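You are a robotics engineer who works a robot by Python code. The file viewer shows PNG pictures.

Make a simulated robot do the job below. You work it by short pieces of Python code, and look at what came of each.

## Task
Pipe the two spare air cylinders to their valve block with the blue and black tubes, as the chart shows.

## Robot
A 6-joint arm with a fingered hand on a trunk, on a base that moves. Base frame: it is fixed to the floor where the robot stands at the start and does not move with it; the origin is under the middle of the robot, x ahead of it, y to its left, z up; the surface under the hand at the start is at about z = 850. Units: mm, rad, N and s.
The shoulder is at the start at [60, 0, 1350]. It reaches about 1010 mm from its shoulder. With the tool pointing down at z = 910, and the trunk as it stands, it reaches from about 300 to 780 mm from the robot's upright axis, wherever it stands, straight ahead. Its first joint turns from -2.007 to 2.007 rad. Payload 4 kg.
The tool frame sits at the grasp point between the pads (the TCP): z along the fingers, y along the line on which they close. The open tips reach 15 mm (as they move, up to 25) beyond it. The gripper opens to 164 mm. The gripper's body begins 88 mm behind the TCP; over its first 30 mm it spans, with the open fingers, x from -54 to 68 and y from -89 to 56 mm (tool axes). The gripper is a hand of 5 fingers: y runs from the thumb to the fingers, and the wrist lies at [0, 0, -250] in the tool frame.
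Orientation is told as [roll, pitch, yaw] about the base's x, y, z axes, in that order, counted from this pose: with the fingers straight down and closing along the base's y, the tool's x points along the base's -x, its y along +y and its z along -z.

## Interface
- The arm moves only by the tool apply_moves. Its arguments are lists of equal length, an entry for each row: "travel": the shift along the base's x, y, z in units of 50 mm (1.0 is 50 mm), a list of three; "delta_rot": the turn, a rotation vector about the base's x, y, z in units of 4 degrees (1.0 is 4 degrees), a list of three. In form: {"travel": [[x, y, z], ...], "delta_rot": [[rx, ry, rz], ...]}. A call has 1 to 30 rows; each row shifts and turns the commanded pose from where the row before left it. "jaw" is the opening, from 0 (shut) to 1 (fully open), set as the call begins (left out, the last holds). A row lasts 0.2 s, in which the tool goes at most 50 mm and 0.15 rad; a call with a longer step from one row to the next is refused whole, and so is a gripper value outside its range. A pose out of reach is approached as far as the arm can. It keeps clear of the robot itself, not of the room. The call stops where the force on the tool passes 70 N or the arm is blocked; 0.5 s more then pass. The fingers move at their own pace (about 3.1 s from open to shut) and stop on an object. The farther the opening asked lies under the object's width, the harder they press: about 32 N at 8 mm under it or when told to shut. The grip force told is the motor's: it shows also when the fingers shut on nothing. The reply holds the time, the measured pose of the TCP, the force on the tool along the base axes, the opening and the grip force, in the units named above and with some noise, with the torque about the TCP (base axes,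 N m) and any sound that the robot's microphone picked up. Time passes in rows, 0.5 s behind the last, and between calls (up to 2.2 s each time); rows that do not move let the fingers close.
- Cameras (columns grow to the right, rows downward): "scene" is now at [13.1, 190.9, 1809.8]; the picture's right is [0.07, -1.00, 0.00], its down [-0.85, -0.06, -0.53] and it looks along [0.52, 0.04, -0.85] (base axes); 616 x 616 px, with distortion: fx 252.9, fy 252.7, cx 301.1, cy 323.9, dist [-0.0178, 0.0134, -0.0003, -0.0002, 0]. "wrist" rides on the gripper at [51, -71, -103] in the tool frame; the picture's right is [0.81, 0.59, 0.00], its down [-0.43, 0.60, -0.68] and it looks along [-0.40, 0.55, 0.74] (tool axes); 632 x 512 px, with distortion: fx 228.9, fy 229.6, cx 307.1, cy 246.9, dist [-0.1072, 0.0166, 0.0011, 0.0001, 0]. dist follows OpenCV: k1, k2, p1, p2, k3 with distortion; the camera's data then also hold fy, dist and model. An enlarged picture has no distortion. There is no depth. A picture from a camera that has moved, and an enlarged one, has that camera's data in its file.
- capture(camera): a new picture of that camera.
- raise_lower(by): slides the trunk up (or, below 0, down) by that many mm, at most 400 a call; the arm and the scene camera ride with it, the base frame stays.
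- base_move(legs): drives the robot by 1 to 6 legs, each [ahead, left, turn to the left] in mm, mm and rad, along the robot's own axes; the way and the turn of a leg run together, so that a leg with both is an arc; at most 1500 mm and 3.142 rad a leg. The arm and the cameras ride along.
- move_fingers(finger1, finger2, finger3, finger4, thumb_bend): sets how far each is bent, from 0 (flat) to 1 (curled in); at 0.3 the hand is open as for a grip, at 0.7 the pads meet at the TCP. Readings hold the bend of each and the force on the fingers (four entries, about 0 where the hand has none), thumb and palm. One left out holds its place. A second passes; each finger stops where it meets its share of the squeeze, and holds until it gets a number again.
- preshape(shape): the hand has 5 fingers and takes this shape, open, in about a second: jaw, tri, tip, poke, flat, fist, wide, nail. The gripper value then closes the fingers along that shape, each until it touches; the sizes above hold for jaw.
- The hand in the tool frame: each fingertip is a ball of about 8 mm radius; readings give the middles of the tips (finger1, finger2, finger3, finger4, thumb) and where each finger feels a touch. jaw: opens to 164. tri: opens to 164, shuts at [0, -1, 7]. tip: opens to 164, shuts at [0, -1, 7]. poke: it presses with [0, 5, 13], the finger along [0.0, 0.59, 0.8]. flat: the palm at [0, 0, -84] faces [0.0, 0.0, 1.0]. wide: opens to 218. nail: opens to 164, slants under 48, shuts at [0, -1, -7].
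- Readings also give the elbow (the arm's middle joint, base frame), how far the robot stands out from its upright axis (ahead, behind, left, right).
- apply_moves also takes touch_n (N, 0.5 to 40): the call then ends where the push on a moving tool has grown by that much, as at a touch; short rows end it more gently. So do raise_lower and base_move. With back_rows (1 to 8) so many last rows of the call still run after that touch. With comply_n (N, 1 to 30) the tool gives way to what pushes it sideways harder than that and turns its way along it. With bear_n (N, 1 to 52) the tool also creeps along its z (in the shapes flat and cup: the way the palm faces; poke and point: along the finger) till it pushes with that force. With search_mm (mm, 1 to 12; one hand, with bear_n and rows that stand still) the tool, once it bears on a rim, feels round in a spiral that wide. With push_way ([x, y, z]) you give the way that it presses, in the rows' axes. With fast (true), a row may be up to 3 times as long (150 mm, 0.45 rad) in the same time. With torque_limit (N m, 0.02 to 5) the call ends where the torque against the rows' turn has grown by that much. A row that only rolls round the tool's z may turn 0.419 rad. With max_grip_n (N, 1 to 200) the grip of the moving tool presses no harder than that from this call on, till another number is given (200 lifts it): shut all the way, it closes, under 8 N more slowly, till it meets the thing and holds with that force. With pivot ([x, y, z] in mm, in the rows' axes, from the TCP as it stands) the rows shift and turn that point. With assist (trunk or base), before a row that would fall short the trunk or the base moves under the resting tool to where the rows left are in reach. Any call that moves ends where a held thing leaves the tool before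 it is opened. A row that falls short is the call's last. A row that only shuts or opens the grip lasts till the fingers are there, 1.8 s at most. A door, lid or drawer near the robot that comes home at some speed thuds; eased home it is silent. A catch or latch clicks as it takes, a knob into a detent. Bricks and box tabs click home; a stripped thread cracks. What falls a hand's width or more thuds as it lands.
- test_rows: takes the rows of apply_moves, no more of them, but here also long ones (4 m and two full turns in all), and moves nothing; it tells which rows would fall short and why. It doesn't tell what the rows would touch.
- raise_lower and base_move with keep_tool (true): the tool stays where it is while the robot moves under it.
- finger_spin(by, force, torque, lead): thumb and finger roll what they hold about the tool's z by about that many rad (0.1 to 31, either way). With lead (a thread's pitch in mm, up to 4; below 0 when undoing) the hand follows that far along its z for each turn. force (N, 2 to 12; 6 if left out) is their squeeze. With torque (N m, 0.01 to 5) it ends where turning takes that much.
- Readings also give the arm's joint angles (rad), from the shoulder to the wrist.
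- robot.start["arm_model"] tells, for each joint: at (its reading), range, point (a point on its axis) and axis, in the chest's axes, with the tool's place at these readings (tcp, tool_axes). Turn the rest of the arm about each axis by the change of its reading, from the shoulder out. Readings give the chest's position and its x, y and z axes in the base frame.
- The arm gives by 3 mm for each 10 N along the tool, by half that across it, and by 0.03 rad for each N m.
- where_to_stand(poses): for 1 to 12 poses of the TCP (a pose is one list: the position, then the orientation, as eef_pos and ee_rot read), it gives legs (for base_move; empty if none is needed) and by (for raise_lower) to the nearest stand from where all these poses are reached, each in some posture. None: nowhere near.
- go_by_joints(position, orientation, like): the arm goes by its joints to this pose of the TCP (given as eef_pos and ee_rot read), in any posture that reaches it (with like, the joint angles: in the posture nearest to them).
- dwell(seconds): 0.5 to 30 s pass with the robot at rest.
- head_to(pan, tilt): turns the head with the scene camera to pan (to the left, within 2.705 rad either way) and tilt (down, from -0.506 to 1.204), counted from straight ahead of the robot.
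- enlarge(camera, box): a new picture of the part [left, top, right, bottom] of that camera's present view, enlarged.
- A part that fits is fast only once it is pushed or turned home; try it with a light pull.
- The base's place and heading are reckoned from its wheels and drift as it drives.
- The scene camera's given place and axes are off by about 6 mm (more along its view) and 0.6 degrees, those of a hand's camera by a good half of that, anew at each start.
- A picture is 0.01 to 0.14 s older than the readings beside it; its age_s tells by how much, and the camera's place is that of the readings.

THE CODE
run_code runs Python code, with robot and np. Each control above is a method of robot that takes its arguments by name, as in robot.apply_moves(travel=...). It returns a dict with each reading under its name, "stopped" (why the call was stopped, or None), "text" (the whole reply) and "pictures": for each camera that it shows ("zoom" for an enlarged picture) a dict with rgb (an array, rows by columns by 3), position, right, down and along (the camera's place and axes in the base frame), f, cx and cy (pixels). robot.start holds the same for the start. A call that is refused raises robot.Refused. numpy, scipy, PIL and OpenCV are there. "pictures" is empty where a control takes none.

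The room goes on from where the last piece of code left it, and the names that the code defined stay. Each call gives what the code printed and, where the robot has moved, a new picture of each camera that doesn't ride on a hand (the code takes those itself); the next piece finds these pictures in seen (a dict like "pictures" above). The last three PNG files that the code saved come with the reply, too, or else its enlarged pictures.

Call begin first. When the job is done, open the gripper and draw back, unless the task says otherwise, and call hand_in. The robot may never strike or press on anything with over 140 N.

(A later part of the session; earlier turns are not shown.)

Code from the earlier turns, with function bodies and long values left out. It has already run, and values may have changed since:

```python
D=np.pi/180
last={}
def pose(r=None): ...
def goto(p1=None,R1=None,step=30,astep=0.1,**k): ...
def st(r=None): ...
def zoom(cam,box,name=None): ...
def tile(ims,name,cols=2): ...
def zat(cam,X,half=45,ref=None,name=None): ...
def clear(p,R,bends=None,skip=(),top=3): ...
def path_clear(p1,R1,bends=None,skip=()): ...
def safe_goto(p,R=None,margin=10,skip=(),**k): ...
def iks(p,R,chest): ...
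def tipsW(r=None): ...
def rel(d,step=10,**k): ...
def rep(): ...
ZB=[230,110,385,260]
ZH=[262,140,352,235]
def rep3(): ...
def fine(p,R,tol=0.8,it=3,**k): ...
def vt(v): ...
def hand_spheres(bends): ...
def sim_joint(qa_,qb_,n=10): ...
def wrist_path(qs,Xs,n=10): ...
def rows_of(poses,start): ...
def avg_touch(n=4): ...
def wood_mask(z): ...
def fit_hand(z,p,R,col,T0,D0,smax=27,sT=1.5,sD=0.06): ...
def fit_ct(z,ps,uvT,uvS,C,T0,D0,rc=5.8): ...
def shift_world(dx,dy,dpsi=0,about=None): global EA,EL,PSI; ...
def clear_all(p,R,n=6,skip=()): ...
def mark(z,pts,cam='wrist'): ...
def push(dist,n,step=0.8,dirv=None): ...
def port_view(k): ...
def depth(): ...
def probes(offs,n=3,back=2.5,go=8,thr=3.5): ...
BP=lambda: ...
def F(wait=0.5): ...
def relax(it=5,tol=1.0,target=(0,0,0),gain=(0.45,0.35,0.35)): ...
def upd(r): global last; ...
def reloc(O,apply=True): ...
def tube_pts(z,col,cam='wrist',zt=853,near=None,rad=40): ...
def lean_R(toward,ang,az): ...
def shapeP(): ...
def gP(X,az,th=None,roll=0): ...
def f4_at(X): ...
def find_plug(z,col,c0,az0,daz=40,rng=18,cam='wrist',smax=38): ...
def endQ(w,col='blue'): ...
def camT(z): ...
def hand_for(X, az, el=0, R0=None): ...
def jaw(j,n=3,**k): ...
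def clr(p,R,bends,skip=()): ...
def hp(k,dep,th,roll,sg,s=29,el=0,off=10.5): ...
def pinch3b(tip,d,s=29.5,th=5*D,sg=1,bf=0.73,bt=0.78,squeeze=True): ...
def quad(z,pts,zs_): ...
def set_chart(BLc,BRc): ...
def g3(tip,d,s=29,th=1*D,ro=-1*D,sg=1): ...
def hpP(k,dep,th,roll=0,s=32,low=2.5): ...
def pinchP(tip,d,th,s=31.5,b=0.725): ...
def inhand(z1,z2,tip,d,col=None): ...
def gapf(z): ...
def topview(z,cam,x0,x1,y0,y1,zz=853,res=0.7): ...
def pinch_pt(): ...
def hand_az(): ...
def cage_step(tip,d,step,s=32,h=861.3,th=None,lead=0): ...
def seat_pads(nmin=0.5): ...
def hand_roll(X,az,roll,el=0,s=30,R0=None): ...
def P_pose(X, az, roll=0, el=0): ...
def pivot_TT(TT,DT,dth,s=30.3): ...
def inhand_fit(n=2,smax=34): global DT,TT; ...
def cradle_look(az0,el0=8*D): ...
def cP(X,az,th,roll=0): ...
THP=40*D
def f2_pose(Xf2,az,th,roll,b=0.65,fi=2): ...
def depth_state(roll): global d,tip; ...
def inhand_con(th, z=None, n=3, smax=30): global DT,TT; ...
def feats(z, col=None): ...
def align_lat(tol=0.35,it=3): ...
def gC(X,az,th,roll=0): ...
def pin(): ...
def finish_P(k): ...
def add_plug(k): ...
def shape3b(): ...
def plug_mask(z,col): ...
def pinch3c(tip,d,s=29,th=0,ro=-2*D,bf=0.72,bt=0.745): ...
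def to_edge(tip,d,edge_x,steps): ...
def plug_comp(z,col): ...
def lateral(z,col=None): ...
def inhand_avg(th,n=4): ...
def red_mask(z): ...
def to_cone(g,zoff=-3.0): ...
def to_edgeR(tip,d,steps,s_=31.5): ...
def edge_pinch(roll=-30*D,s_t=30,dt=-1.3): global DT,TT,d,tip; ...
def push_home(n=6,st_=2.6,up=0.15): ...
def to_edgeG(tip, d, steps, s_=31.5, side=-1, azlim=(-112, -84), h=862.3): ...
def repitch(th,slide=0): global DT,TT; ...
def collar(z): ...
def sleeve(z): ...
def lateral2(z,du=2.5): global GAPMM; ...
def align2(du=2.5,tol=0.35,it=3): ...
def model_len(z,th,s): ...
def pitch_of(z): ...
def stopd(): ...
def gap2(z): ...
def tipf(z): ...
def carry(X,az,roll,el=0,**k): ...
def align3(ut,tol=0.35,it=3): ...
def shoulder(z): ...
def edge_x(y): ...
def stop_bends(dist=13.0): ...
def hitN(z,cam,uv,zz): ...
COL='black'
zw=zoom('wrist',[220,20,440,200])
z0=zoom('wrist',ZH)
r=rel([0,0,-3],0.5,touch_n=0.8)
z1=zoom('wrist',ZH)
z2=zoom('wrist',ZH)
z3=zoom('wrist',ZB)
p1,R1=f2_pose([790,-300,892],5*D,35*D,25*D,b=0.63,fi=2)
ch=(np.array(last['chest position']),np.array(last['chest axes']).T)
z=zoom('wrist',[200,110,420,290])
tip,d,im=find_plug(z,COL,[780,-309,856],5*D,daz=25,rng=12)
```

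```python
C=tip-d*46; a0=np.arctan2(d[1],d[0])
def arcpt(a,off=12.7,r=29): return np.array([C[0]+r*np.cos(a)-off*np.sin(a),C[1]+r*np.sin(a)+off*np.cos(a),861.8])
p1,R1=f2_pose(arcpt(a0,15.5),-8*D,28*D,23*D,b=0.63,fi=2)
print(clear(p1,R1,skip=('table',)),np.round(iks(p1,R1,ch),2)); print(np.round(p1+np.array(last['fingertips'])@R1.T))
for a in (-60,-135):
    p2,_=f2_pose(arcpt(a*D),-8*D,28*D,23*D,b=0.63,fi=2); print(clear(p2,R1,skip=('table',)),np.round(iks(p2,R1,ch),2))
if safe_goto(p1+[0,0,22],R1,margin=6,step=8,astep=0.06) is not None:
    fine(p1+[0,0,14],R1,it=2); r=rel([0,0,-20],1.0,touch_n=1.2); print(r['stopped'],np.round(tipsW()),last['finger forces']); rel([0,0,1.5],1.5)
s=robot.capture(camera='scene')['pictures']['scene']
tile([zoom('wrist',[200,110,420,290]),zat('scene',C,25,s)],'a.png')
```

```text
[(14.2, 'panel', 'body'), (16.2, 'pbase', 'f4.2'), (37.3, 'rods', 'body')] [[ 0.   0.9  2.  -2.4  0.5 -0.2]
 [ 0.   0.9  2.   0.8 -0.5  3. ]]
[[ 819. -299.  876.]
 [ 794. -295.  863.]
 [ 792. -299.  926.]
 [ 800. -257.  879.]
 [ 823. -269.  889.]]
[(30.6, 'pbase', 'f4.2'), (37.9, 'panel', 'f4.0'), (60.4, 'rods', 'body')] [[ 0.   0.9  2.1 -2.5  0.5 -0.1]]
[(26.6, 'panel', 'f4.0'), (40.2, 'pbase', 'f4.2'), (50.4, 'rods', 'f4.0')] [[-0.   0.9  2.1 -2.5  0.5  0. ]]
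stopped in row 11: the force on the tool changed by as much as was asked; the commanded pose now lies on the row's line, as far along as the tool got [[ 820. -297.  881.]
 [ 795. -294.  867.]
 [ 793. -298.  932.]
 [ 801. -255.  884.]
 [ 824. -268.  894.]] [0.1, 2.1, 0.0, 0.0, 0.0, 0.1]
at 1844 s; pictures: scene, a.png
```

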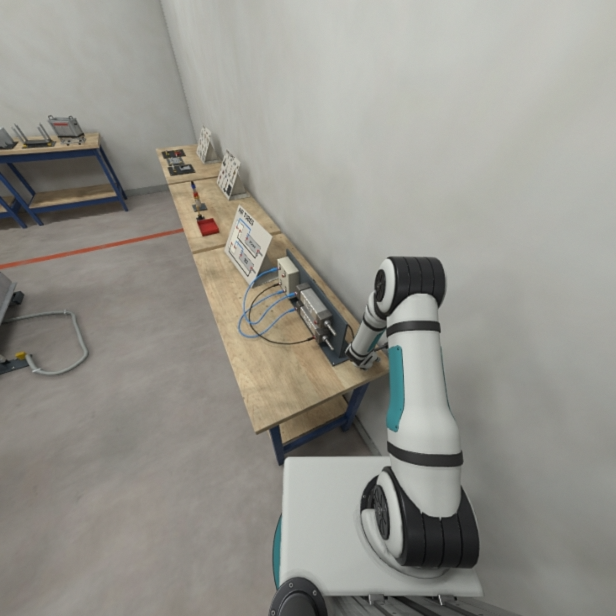

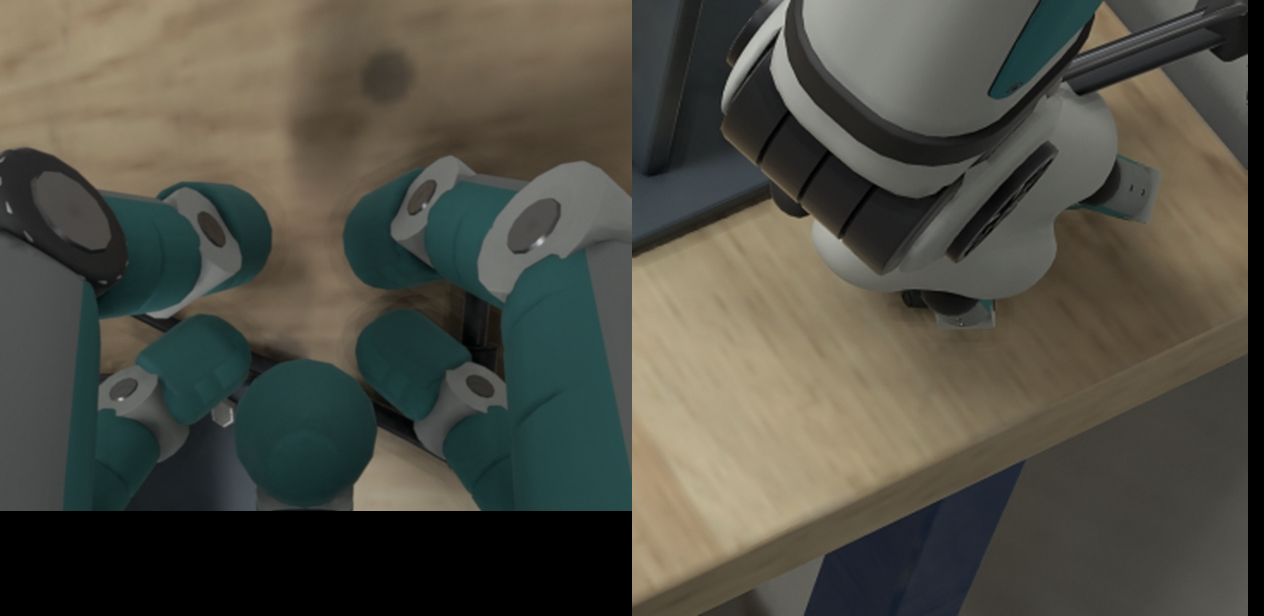

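```python
rel([0,0,16],4)
p1,R1=f2_pose(arcpt(a0,15.5)+[0,0,24],-5*D,35*D,3*D,b=0.65,fi=4); safe_goto(p1,R1,margin=5,step=8,astep=0.06)
upd(robot.move_fingers(finger2=0.45,finger4=0.65)); upd(robot.dwell(seconds=0.6))
z=zoom('wrist',[200,110,420,290]); tip,d,im=find_plug(z,COL,tip-d*27,a0,daz=20,rng=9); C=tip-d*46; a0=np.arctan2(d[1],d[0])
p1,R1=f2_pose(arcpt(a0,15.5),-5*D,35*D,3*D,b=0.65,fi=4); print(clear(p1,R1,skip=('table',))); print(np.round(p1+np.array(last['fingertips'])@R1.T))
tile(im,'a.png',1)
```

```text
search score 0.53 plug tip [ 808.  -312.9  856. ] az -8.3 el -0.0 med res 0.12 n 35
[(12.7, 'panel', 'body'), (21.6, 'pbase', 'f4.1'), (31.3, 'rods', 'body')]
[[ 813. -331.  875.]
 [ 777. -367.  852.]
 [ 782. -314.  921.]
 [ 793. -296.  862.]
 [ 816. -299.  878.]]
at 1849 s; pictures: scene, a.png
```

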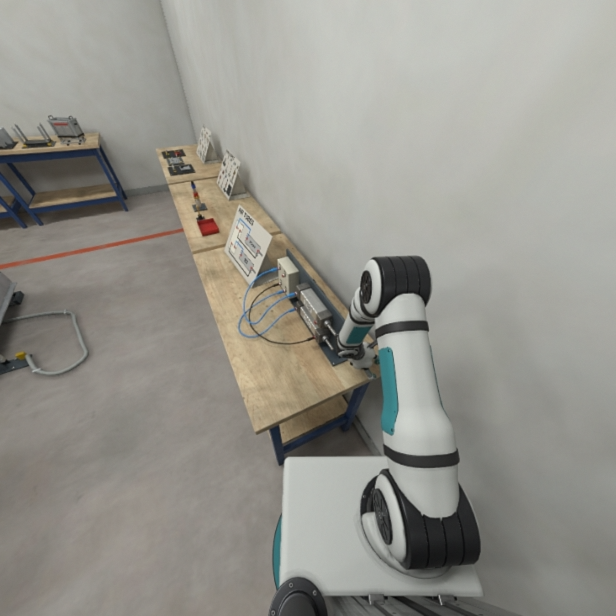

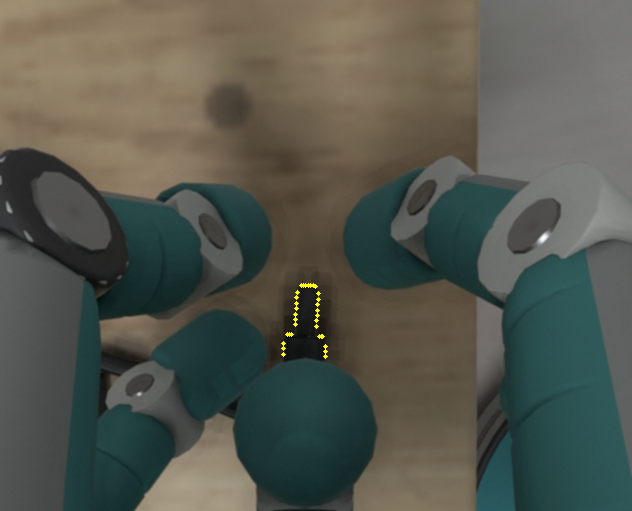

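```python
upd(robot.move_fingers(finger2=0.37)); upd(robot.dwell(seconds=0.5))
fine(p1+[0,0,12],R1,it=2); r=rel([0,0,-18],1.0,touch_n=1.2); print(r['stopped'],np.round(tipsW()),last['finger forces']); rel([0,0,1.5],1.5)
ims=[]
if tipsW()[3][2]<864:
    prev=arcpt(a0,15.5)
    for seg in ((-25,-45,-65),(-85,-105,-125)):
        T=[]
        for a in np.linspace(seg[0]+15,seg[-1],12):
            nx=arcpt(a*D,12.3)+np.array([-0.06,0.04,0])*(-a-10); T.append(list((nx-prev)/50)); prev=nx
        r=upd(robot.apply_moves(travel=T,delta_rot=[[0,0,0]]*len(T),touch_n=4)); print(r['stopped'],np.round(tipsW()[3]),last['finger forces'])
        s=robot.capture(camera='scene')['pictures']['scene']; ims+=[zoom('wrist',[170,130,440,350]),zat('scene',C,25,s)]
        if r['stopped']: break
tile(ims or [zoom('wrist',ZB)],'a.png')
```

```text
stopped in row 17: the force on the tool changed by as much as was asked; the commanded pose now lies on the row's line, as far along as the tool got [[ 814. -333.  873.]
 [ 772. -382.  844.]
 [ 783. -316.  918.]
 [ 794. -297.  860.]
 [ 817. -301.  875.]] [0.1, 0.0, 0.1, 1.2, 0.0, 0.0]
None [ 781. -326.  862.] [0.0, 0.1, 0.1, 0.2, 0.1, 0.0]
None [ 753. -327.  864.] [0.1, 0.1, 0.1, 0.5, 0.0, 0.0]
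at 1861 s; pictures: scene, a.png
```

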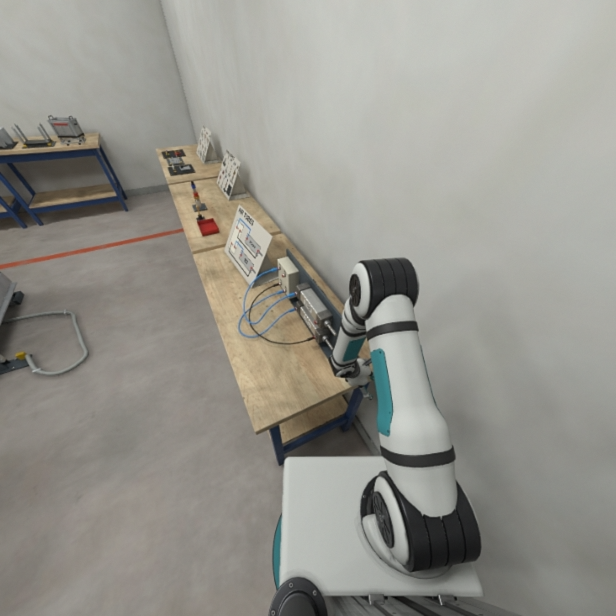

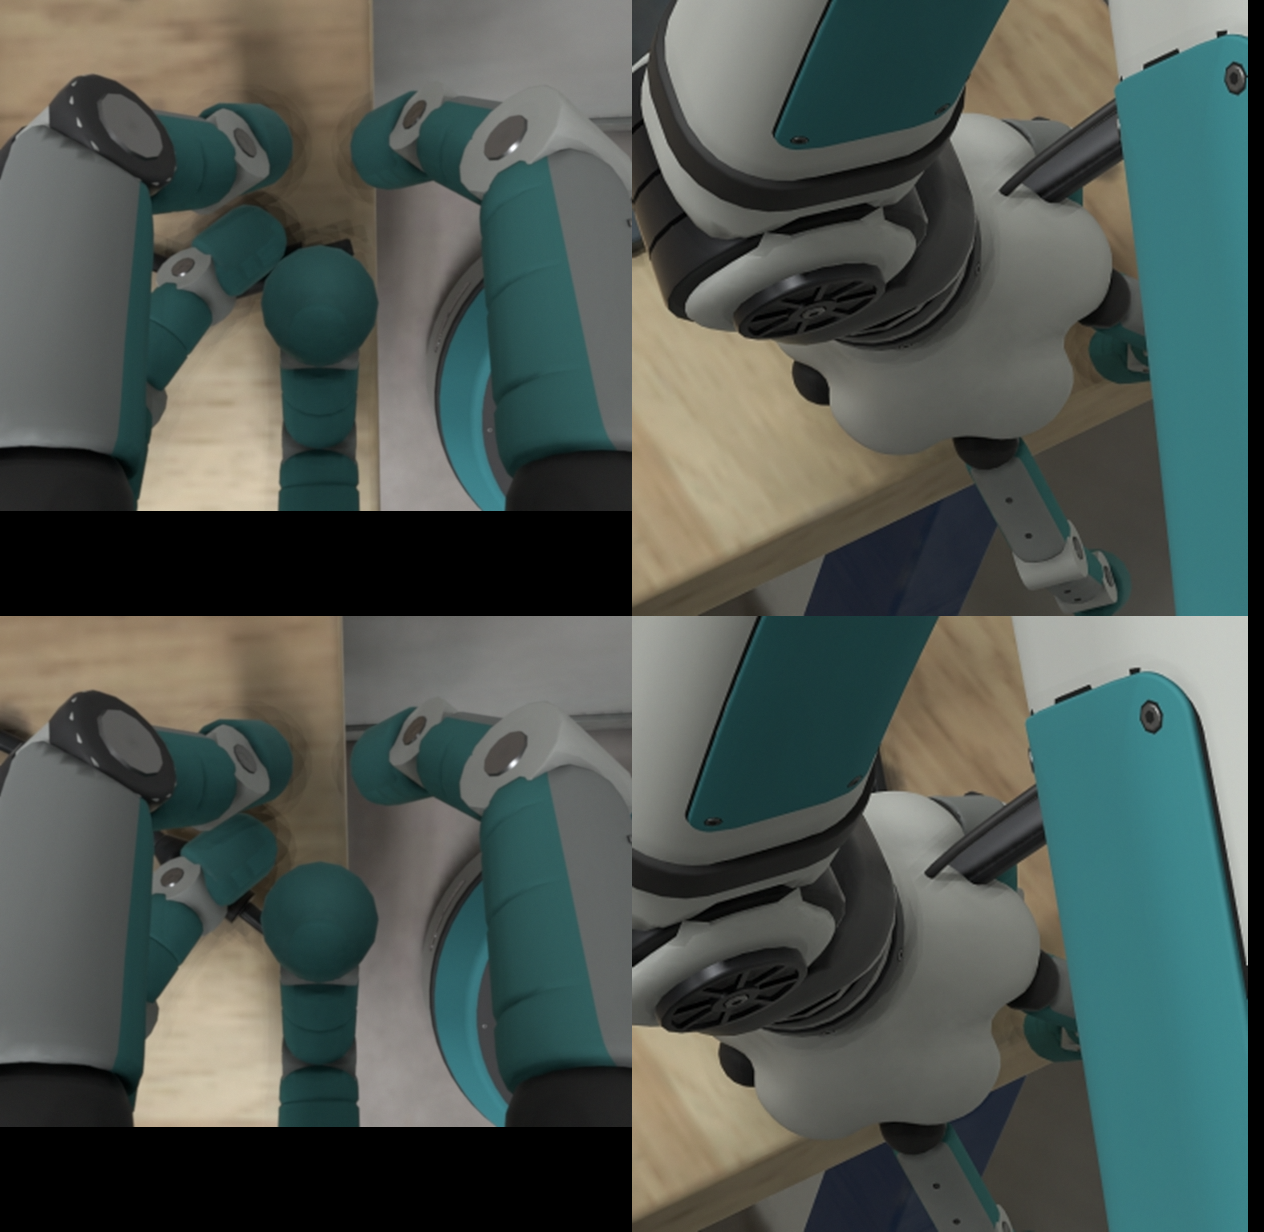

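```python
rel([4,-4,0],3); rel([0,0,35],6); upd(robot.move_fingers(finger2=0.65)); upd(robot.dwell(seconds=1))
for X,az,th in (([700,-370,960],-45,18),([700,-360,950],-100,8),([742,-322,900],-137,8)):
    r=safe_goto(*gP(X,az*D,th*D),step=25,astep=0.12,margin=8); print(np.round(last['joint angles'],2),clear(*pose())[:2])
    if r is None or r['stopped']: break
z=zoom('wrist',[200,130,420,310]); tip,d,im=find_plug(z,COL,[742,-315,856],-135*D,daz=25,rng=18)
tile([im[0],robot.capture(camera='wrist')['pictures']['wrist']],'a.png')
```

```text
[-0.1  0.6  0.   2.1 -0.5  0.6 -1.4] [(48.2, 'panel', 'body'), (66.9, 'rods', 'body')]
[ 0.1  0.7  0.   2.  -0.1  0.6 -0.9] [(43.6, 'panel', 'body'), (62.5, 'rods', 'f3.0')]
[ 0.1  0.9  0.   1.8  0.   0.6 -0.5] [(18.8, 'panel', 'f2.0'), (42.7, 'table', 'f2.2')]
search score 0.90 plug tip [ 742.4 -351.3  856. ] az -118.6 el 0.0 med res 0.32 n 31
at 1874 s; pictures: scene, a.png
```

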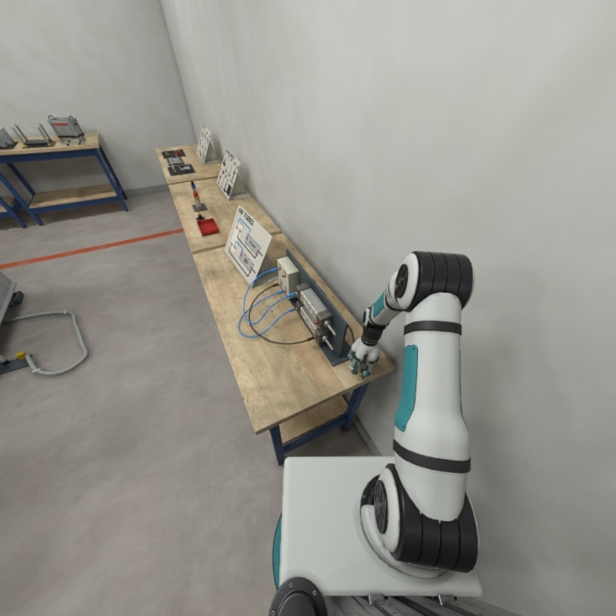

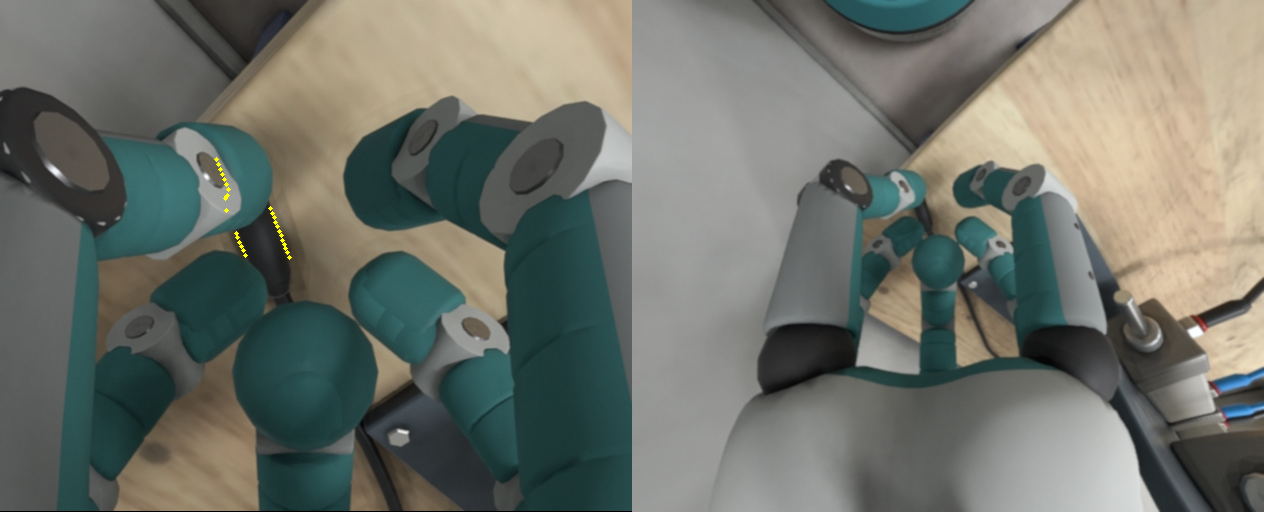

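```python
safe_goto(*gP([757,-324,888],-120*D,8*D),step=10,margin=8)
z=zoom('wrist',[220,130,400,290]); tip,d,im=find_plug(z,COL,[755,-326,856],-118*D,daz=15,rng=15,smax=45)
C=tip-d*46; print(C)
p1,R1=gP(tip-d*52+[0,0,6],np.arctan2(d[1],d[0]),7*D); print(clear(p1,R1,skip=('table',)))
tile(im,'a.png',1)
```

```text
search score 0.54 plug tip [ 743.3 -349.7  856. ] az -122.2 el 0.0 med res 0.10 n 63
[ 767.8 -310.8  856. ]
[(23.3, 'panel', 'f2.0'), (27.1, 'pbase', 'f2.1'), (50.5, 'rods', 'f2.0')]
at 1875 s; pictures: scene, a.png
```

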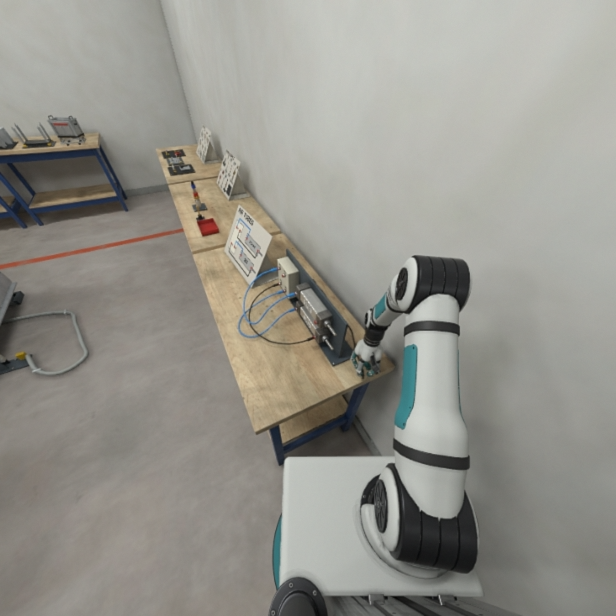

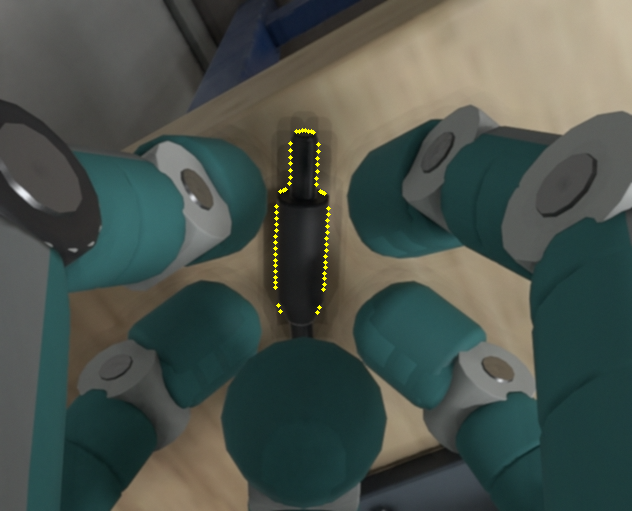

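```python
az=np.arctan2(d[1],d[0]); p1,R1=gP(tip-d*55+[0,0,18],az,7*D); fine(p1,R1,it=2)
r=rel([0,0,-16],0.8,touch_n=1.2); print(r['stopped'],np.round(tipsW()),last['finger forces']); rel([0,0,0.8],1)
upd(robot.move_fingers(finger2=0.69,finger4=0.69,finger1=0.622,thumb_bend=0.622)); print(np.round(tipsW(),1),last['finger forces'])
ims=[zoom('wrist',[220,130,400,290])]
ZD=pinch_pt()[2]; ZD=min(max(ZD,861.0),861.8)
def drag_to(X,azd,th=7,step=5):
    p1,R1=gC([X[0],X[1],ZD],azd*D,th*D); c=path_clear(p1,R1,skip=('table',))
    if c[0]<6: print('clearance',c); return False
    r=goto(p1,R1,step=step,astep=0.06,touch_n=6); ims.append(zoom('wrist',[220,130,400,290])); print(np.round(pinch_pt(),1),last['finger forces'],np.round(last['joint angles'],2),c[:2]); return not r['stopped']
ok=drag_to([764,-312],-140) and drag_to([735,-318],-157) and drag_to([685,-316],-168)
tile(ims,'a.png')
```

```text
stopped in row 20: the force on the tool changed by as much as was asked; the commanded pose now lies on the row's line, as far along as the tool got [[ 747. -316.  862.]
 [ 759. -292.  861.]
 [ 764. -319.  917.]
 [ 789. -310.  860.]
 [ 774. -334.  863.]] [0.0, 0.2, 0.0, 0.0, 0.0, 0.0]
[[ 748.3 -315.8  864.2]
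 [ 765.3 -299.6  860.2]
 [ 763.8 -319.3  917.3]
 [ 781.6 -309.   860.4]
 [ 773.2 -332.4  863.2]] [0.1, 0.0, 0.1, 0.1, 0.0, 0.0]
[ 766.8 -309.9  859.7] [0.0, 0.0, 0.1, 0.0, 0.4, 0.0] [ 0.1  1.   0.   1.7  0.   0.6 -0.4] (25.1, 'panel')
[ 734.7 -316.1  859.8] [0.1, 0.2, 0.0, 0.0, 0.3, 0.0] [ 0.1  0.9  0.   1.8  0.1  0.6 -0.2] (19.6, 'panel')
[ 687.1 -315.4  860.6] [0.1, 0.0, 0.0, 0.0, 0.2, 0.0] [ 0.1  0.9  0.   1.9  0.2  0.5 -0. ] (9.2, 'panel')
at 1889 s; pictures: scene, a.png
```

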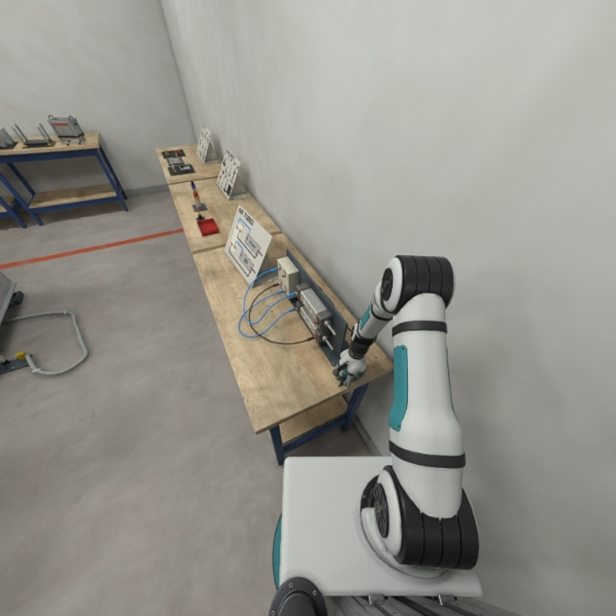

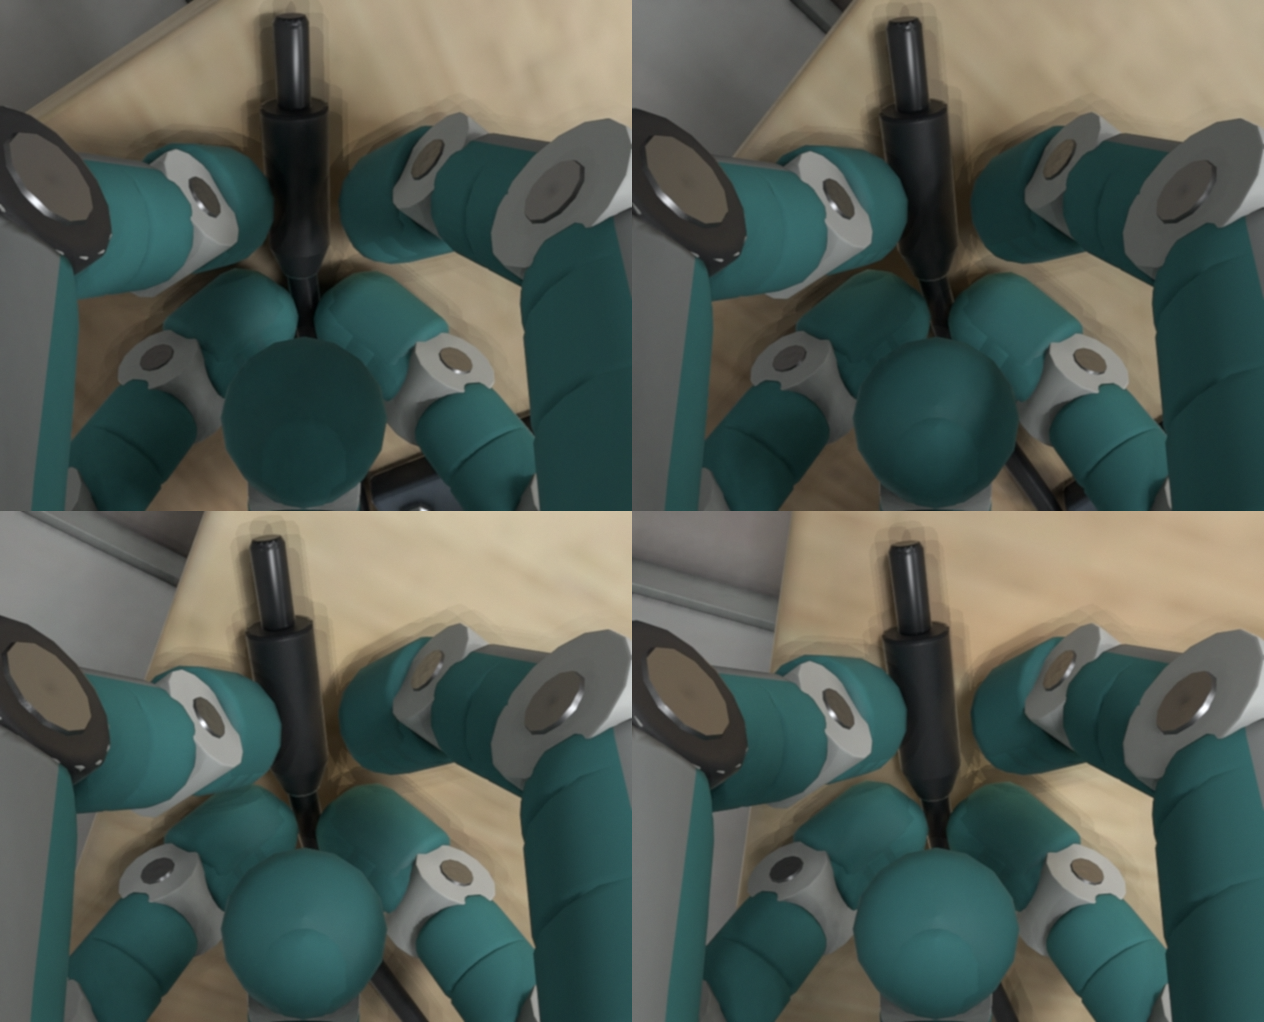

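```python
ims=[]; ZD=861.8
ok=drag_to([600,-310],-178,step=7) and drag_to([500,-290],-195,step=7) and drag_to([420,-235],-218,step=7) and drag_to([370,-150],-238,step=7)
s=robot.capture(camera='scene')['pictures']['scene']
tile(ims+[zat('scene',[600,-220,853],110,s)],'a.png',3)
```

```text
[ 600.7 -309.2  859.8] [0.0, 0.0, 0.0, 0.1, 0.0, 0.0] [-0.1  0.9  0.   2.   0.3  0.4  0.2] (12.0, 'panel')
[ 502.4 -290.3  859.3] [0.0, 0.0, 0.0, 0.1, 0.1, 0.1] [-0.3  0.8  0.   2.   0.5  0.3  0.6] (45.1, 'rods')
[ 421.7 -235.8  861.9] [0.0, 0.0, 0.0, 0.0, 0.2, 0.0] [-0.5  0.9  0.   1.9  0.3  0.3  1.3] (117.9, 'rods')
STOPPED stopped in row 15: the force on the tool changed by as much as was asked; the commanded pose now lies on the row's line, as far along as the tool got
[ 372.2 -159.9  861.1] [0.1, 0.5, 0.0, 1.1, 0.8, 0.0] [-0.6  1.   0.   1.6  0.1  0.4  1.9] (123.3, 'plugBR')
at 1907 s; pictures: scene, a.png
```

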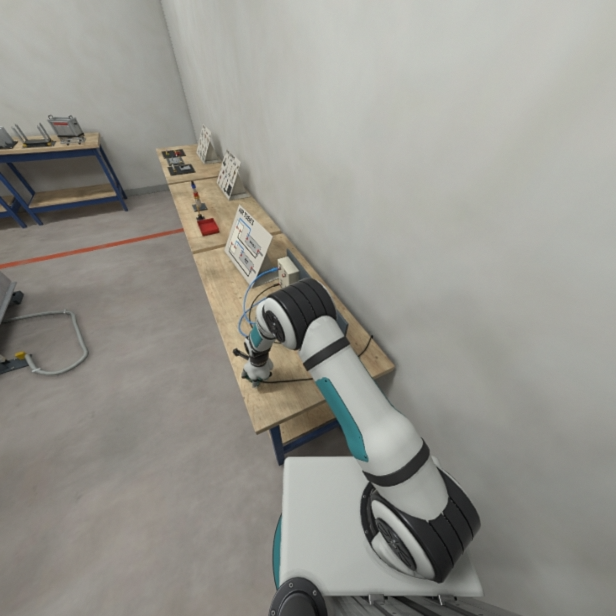

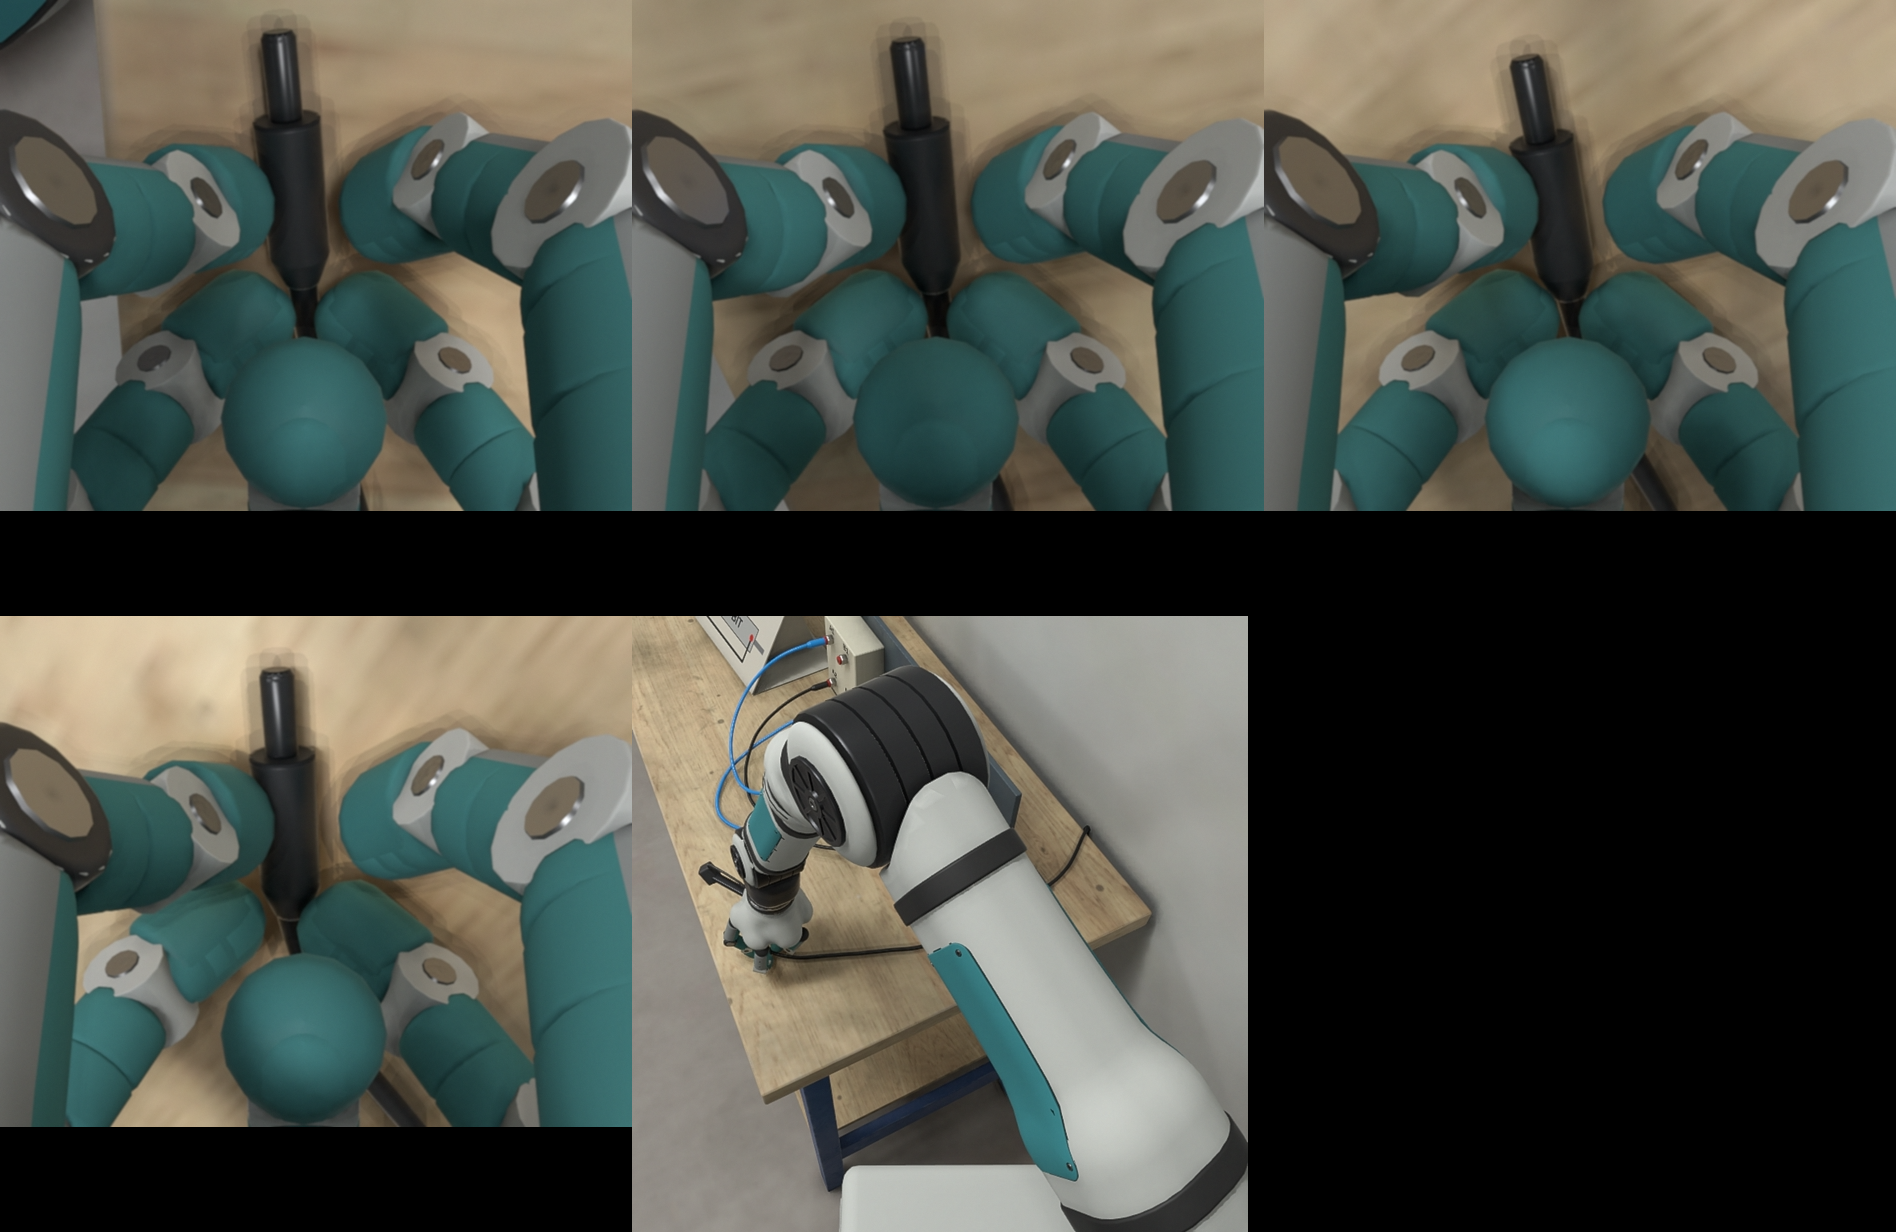

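```python
print(upd(robot.dwell(seconds=0.5))['mean force'],last['finger forces'],np.round(tipsW(),1))
s=robot.capture(camera='scene')['pictures']['scene']
za=zat('scene',[895,-200,850],14,s); zb=zat('scene',[830,-230,850],35,s)
tile([za,zb],'a.png')
```

```text
[-0.5, -0.06, 1.3] [0.0, 1.1, 0.0, 0.2, 0.3, 0.0] [[ 375.3 -131.   863.8]
 [ 387.5 -153.3  859.4]
 [ 365.8 -144.3  916.7]
 [ 367.4 -163.1  860.4]
 [ 354.3 -149.3  864.5]]
at 1908 s; pictures: scene, a.png
```

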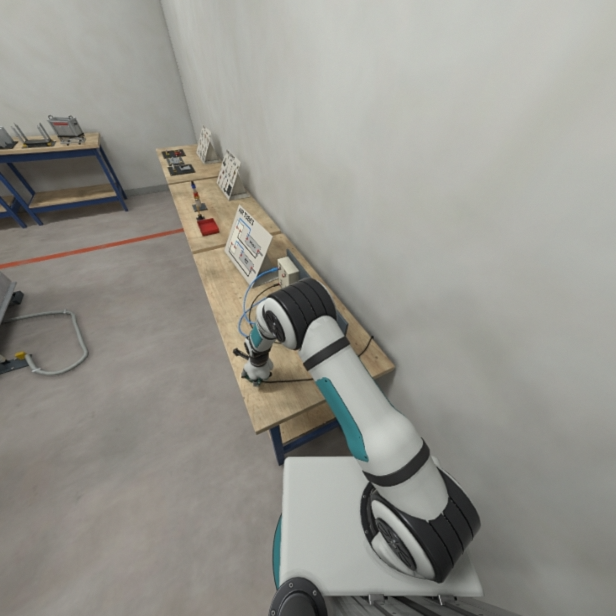

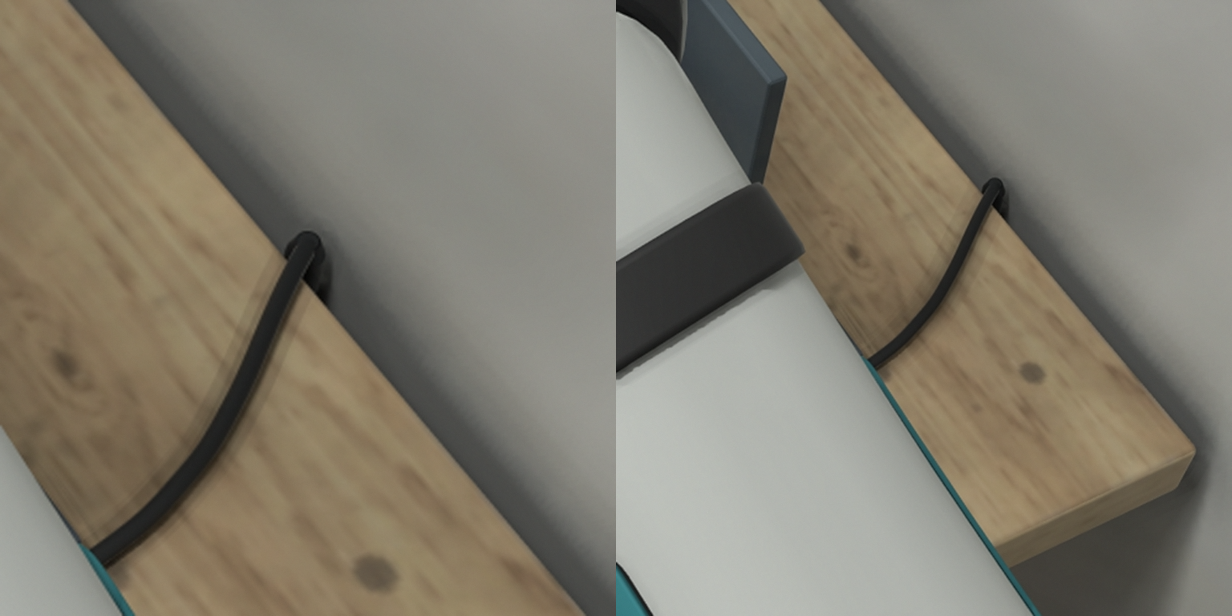

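```python
rel([0,0,1.5],1.5); upd(robot.move_fingers(finger2=0.64,finger4=0.64,finger1=0.6,thumb_bend=0.6)); rel([0,0,30],6)
for X,az,th in (([480,-280,990],110,12),([700,-370,1000],85,18),([815,-310,960],75,25)):
    r=safe_goto(*gP(X,az*D,th*D,-5*D),step=30,astep=0.12,margin=8); print(np.round(last['joint angles'],2),clear(*pose())[:2])
    if r is None or r['stopped']: break
w=robot.capture(camera='wrist')['pictures']['wrist']; zw=zoom('wrist',[220,0,470,200]); tv=topview(zw,'wrist',760,940,-330,-130,zz=853,res=0.36)
s=robot.capture(camera='scene')['pictures']['scene']; zs=zat('scene',[600,-220,853],110,s)
tile([zw,tv,zs,topview(zs,'scene',280,940,-400,100,res=1.1)],'a.png')
```

```text
[-0.4  0.5  0.   2.3  0.   0.2  2.1] [(131.1, 'table', 'f4.2'), (140.1, 'rods', 'f2.0')]
[0.2 0.4 0.  2.4 1.  0.1 1. ] [(68.7, 'panel', 'cam'), (96.9, 'rods', 'f5.1')]
[0.3 0.7 0.  2.1 1.6 0.1 0.5] [(51.4, 'wall', 'f2.0'), (66.1, 'panel', 'f5.0')]
at 1917 s; pictures: scene, a.png
```

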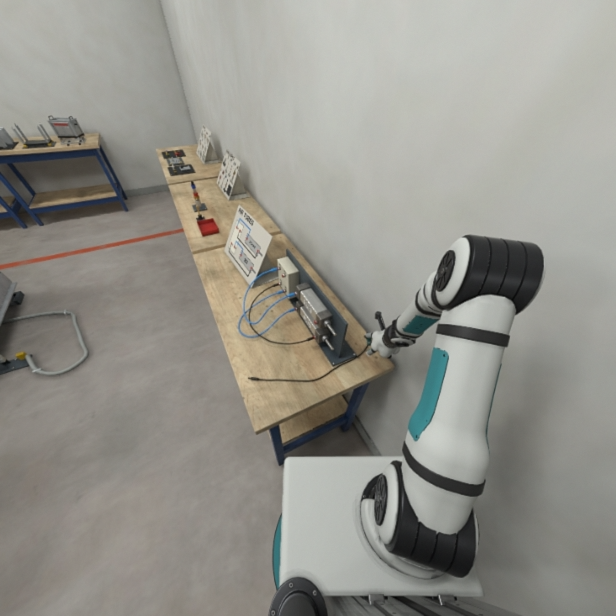

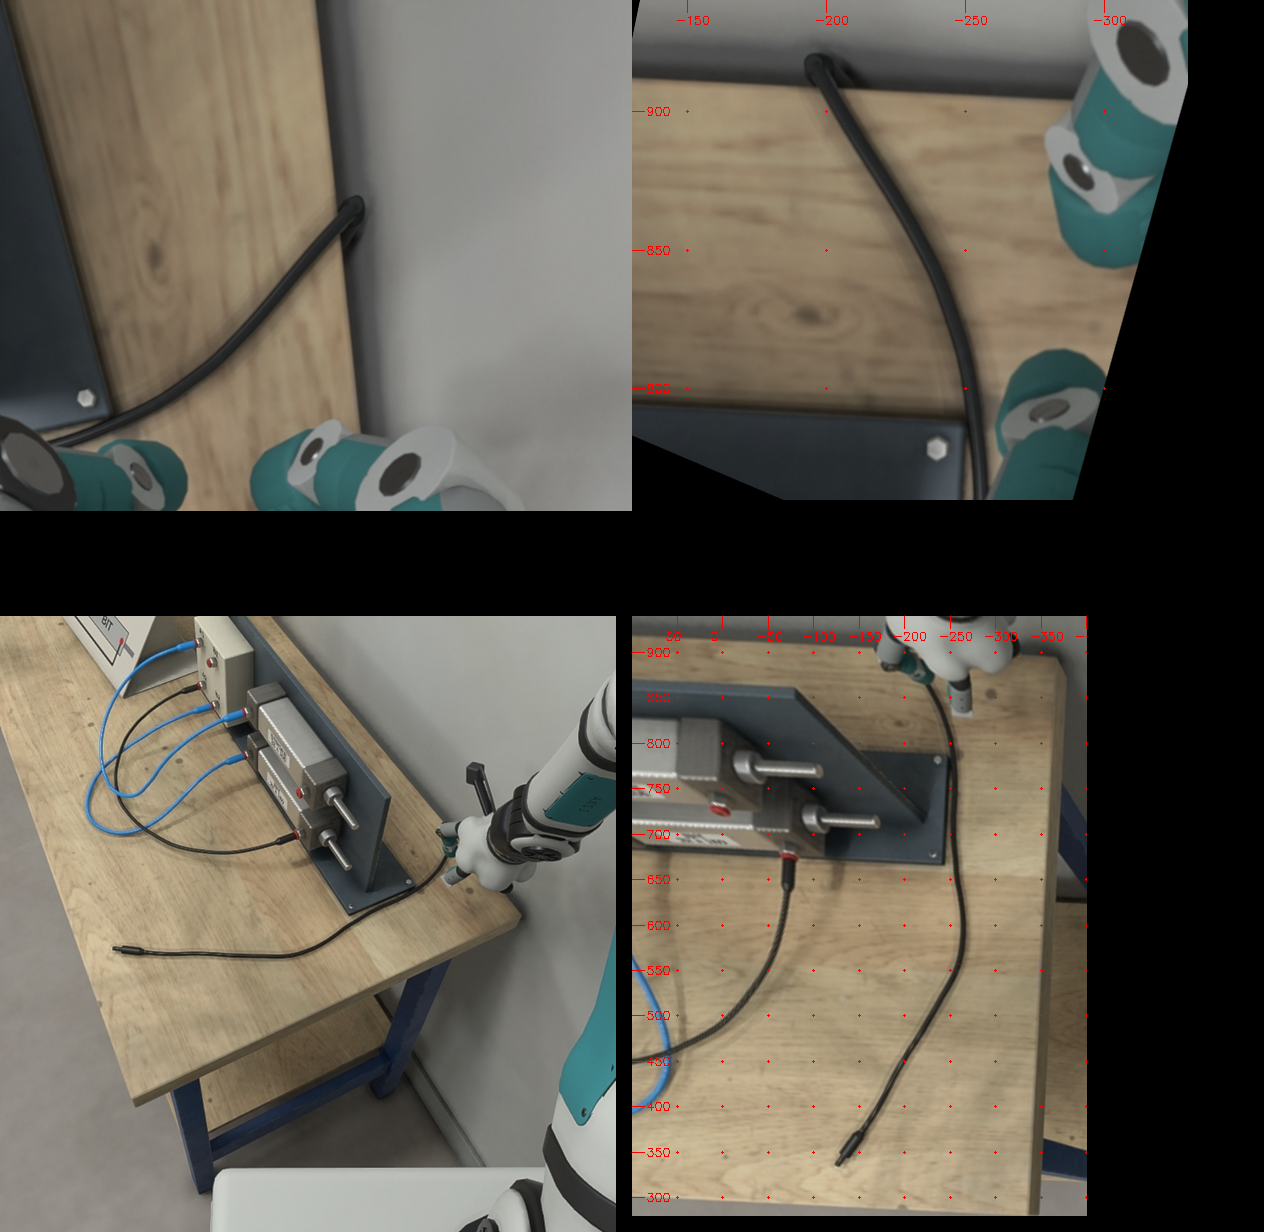

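```python
upd(robot.raise_lower(by=-120,keep_tool=True)); st()
upd(robot.move_fingers(finger2=0.685,finger4=0.685,finger1=0.615,thumb_bend=0.615))
ch=(np.array(last['chest position']),np.array(last['chest axes']).T)
for X in ([864,-208,861],[846,-345,861]):
    p1,R1=gC(X,66*D,28*D,-6*D); print(clear(p1,R1,skip=('table',)),np.round(iks(p1,R1,ch),2)); print(np.round(p1+np.array(last['fingertips'])@R1.T))
p1,R1=gC([864,-208,885],66*D,28*D,-6*D); safe_goto(p1,R1,margin=8,step=15); st()
tile([zoom('wrist',[190,110,450,330])],'a.png',1)
```

```text
pos [815.9, -307.9, 969.9] rot [-0.305, 0.323, -2.811] F [-0.4, 0.7, -0.9] op 18.4 g 0.1 ff [0.0, 0.1, 0.1, 0.0, 0.1, 0.0] q [0.272, 0.372, 0.0, 2.096, 0.487, 0.283, 1.55] 
[(13.9, 'wall', 'f1.0'), (28.6, 'pbase', 'f4.0'), (55.9, 'panel', 'wrist')] [[ 0.2  0.8  1.8 -2.9 -0.1 -1.2]
 [ 0.2  0.8  1.8  0.3  0.1  1.9]]
[[ 886. -195.  873.]
 [ 873. -214.  860.]
 [ 856. -211.  918.]
 [ 853. -205.  857.]
 [ 858. -183.  869.]]
[(25.7, 'wall', 'f1.0'), (73.4, 'pbase', 'f5.1'), (112.9, 'panel', 'f5.0')] [[ 0.3  0.6  2.1 -0.9 -0.1  3. ]
 [ 0.3  0.6  2.1  2.2  0.1 -0.1]]
[[ 868. -332.  873.]
 [ 855. -351.  860.]
 [ 838. -348.  918.]
 [ 835. -342.  857.]
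 [ 840. -320.  869.]]
pos [860.4, -209.1, 889.0] rot [-0.351, 0.364, -2.969] F [0.1, 0.2, 0.1] op 16.5 g 0.0 ff [0.1, 0.0, 0.0, 0.1, 0.0, 0.1] q [0.183, 0.723, 0.0, 1.784, 0.283, 0.141, 1.953]
at 1923 s; pictures: scene, a.png
```

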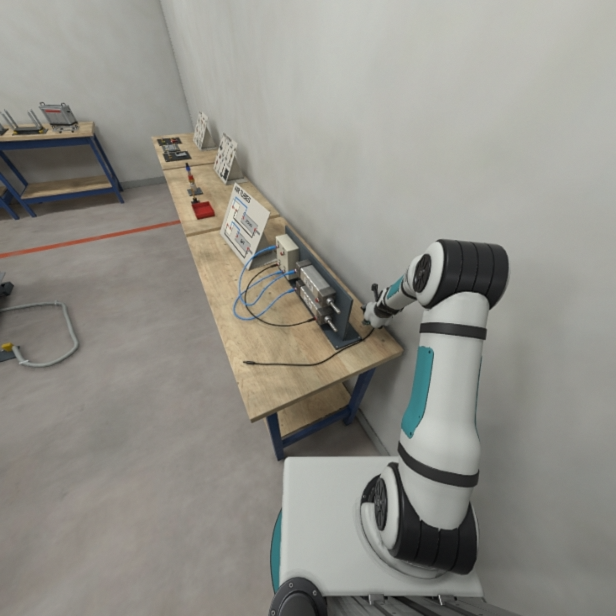

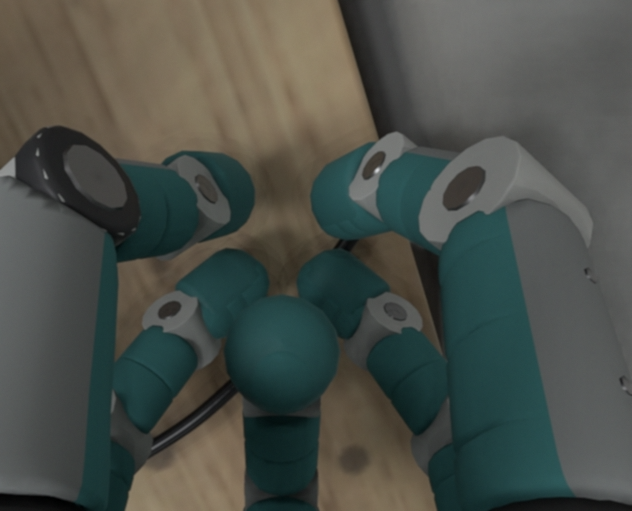

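```python
p1,R1=gC([860,-195,876],68*D,18*D,-5*D); print(clear(p1,R1,skip=('table',))); safe_goto(p1,R1,margin=8,step=8,astep=0.05,skip=('table',)); print(last['joint angles'])
r=rel([0,0,-20],1.0,touch_n=1.2); print(r['stopped'],np.round(tipsW()),last['finger forces']); rel([0,0,1.3],1.3)
ims=[]
for dv in ([-3,-45,0],[-4,-45,0]):
    r=rel(dv,4,touch_n=4); print(r['stopped'],np.round(tipsW()[[1,3]],1),last['finger forces'],last['joint angles']); s=robot.capture(camera='scene')['pictures']['scene']; ims+=[zoom('wrist',[170,110,490,370]),zat('scene',pinch_pt(),35,s)]
    if r['stopped']: break
tile(ims,'a.png')
```

```text
[(13.9, 'wall', 'f1.0'), (40.5, 'pbase', 'f4.1'), (57.1, 'panel', 'wrist')]
[0.154, 0.801, 0.0, 1.595, -0.003, 0.417, 2.232]
stopped in row 17: the force on the tool changed by as much as was asked; the commanded pose now lies on the row's line, as far along as the tool got [[ 884. -181.  870.]
 [ 871. -202.  861.]
 [ 858. -190.  920.]
 [ 850. -194.  859.]
 [ 855. -170.  867.]] [0.1, 0.1, 0.0, 1.8, 0.0, 0.0]
None [[ 869.9 -246.9  862.7]
 [ 848.7 -239.   861.6]] [0.0, 0.0, 0.0, 0.0, 0.0, 0.0] [0.202, 0.75, 0.0, 1.735, 0.047, 0.325, 2.14]
None [[ 865.7 -291.2  863.9]
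 [ 845.1 -283.5  861.8]] [0.0, 0.1, 0.0, 0.0, 0.0, 0.0] [0.255, 0.684, 0.0, 1.869, 0.122, 0.262, 2.018]
at 1935 s; pictures: scene, a.png
```

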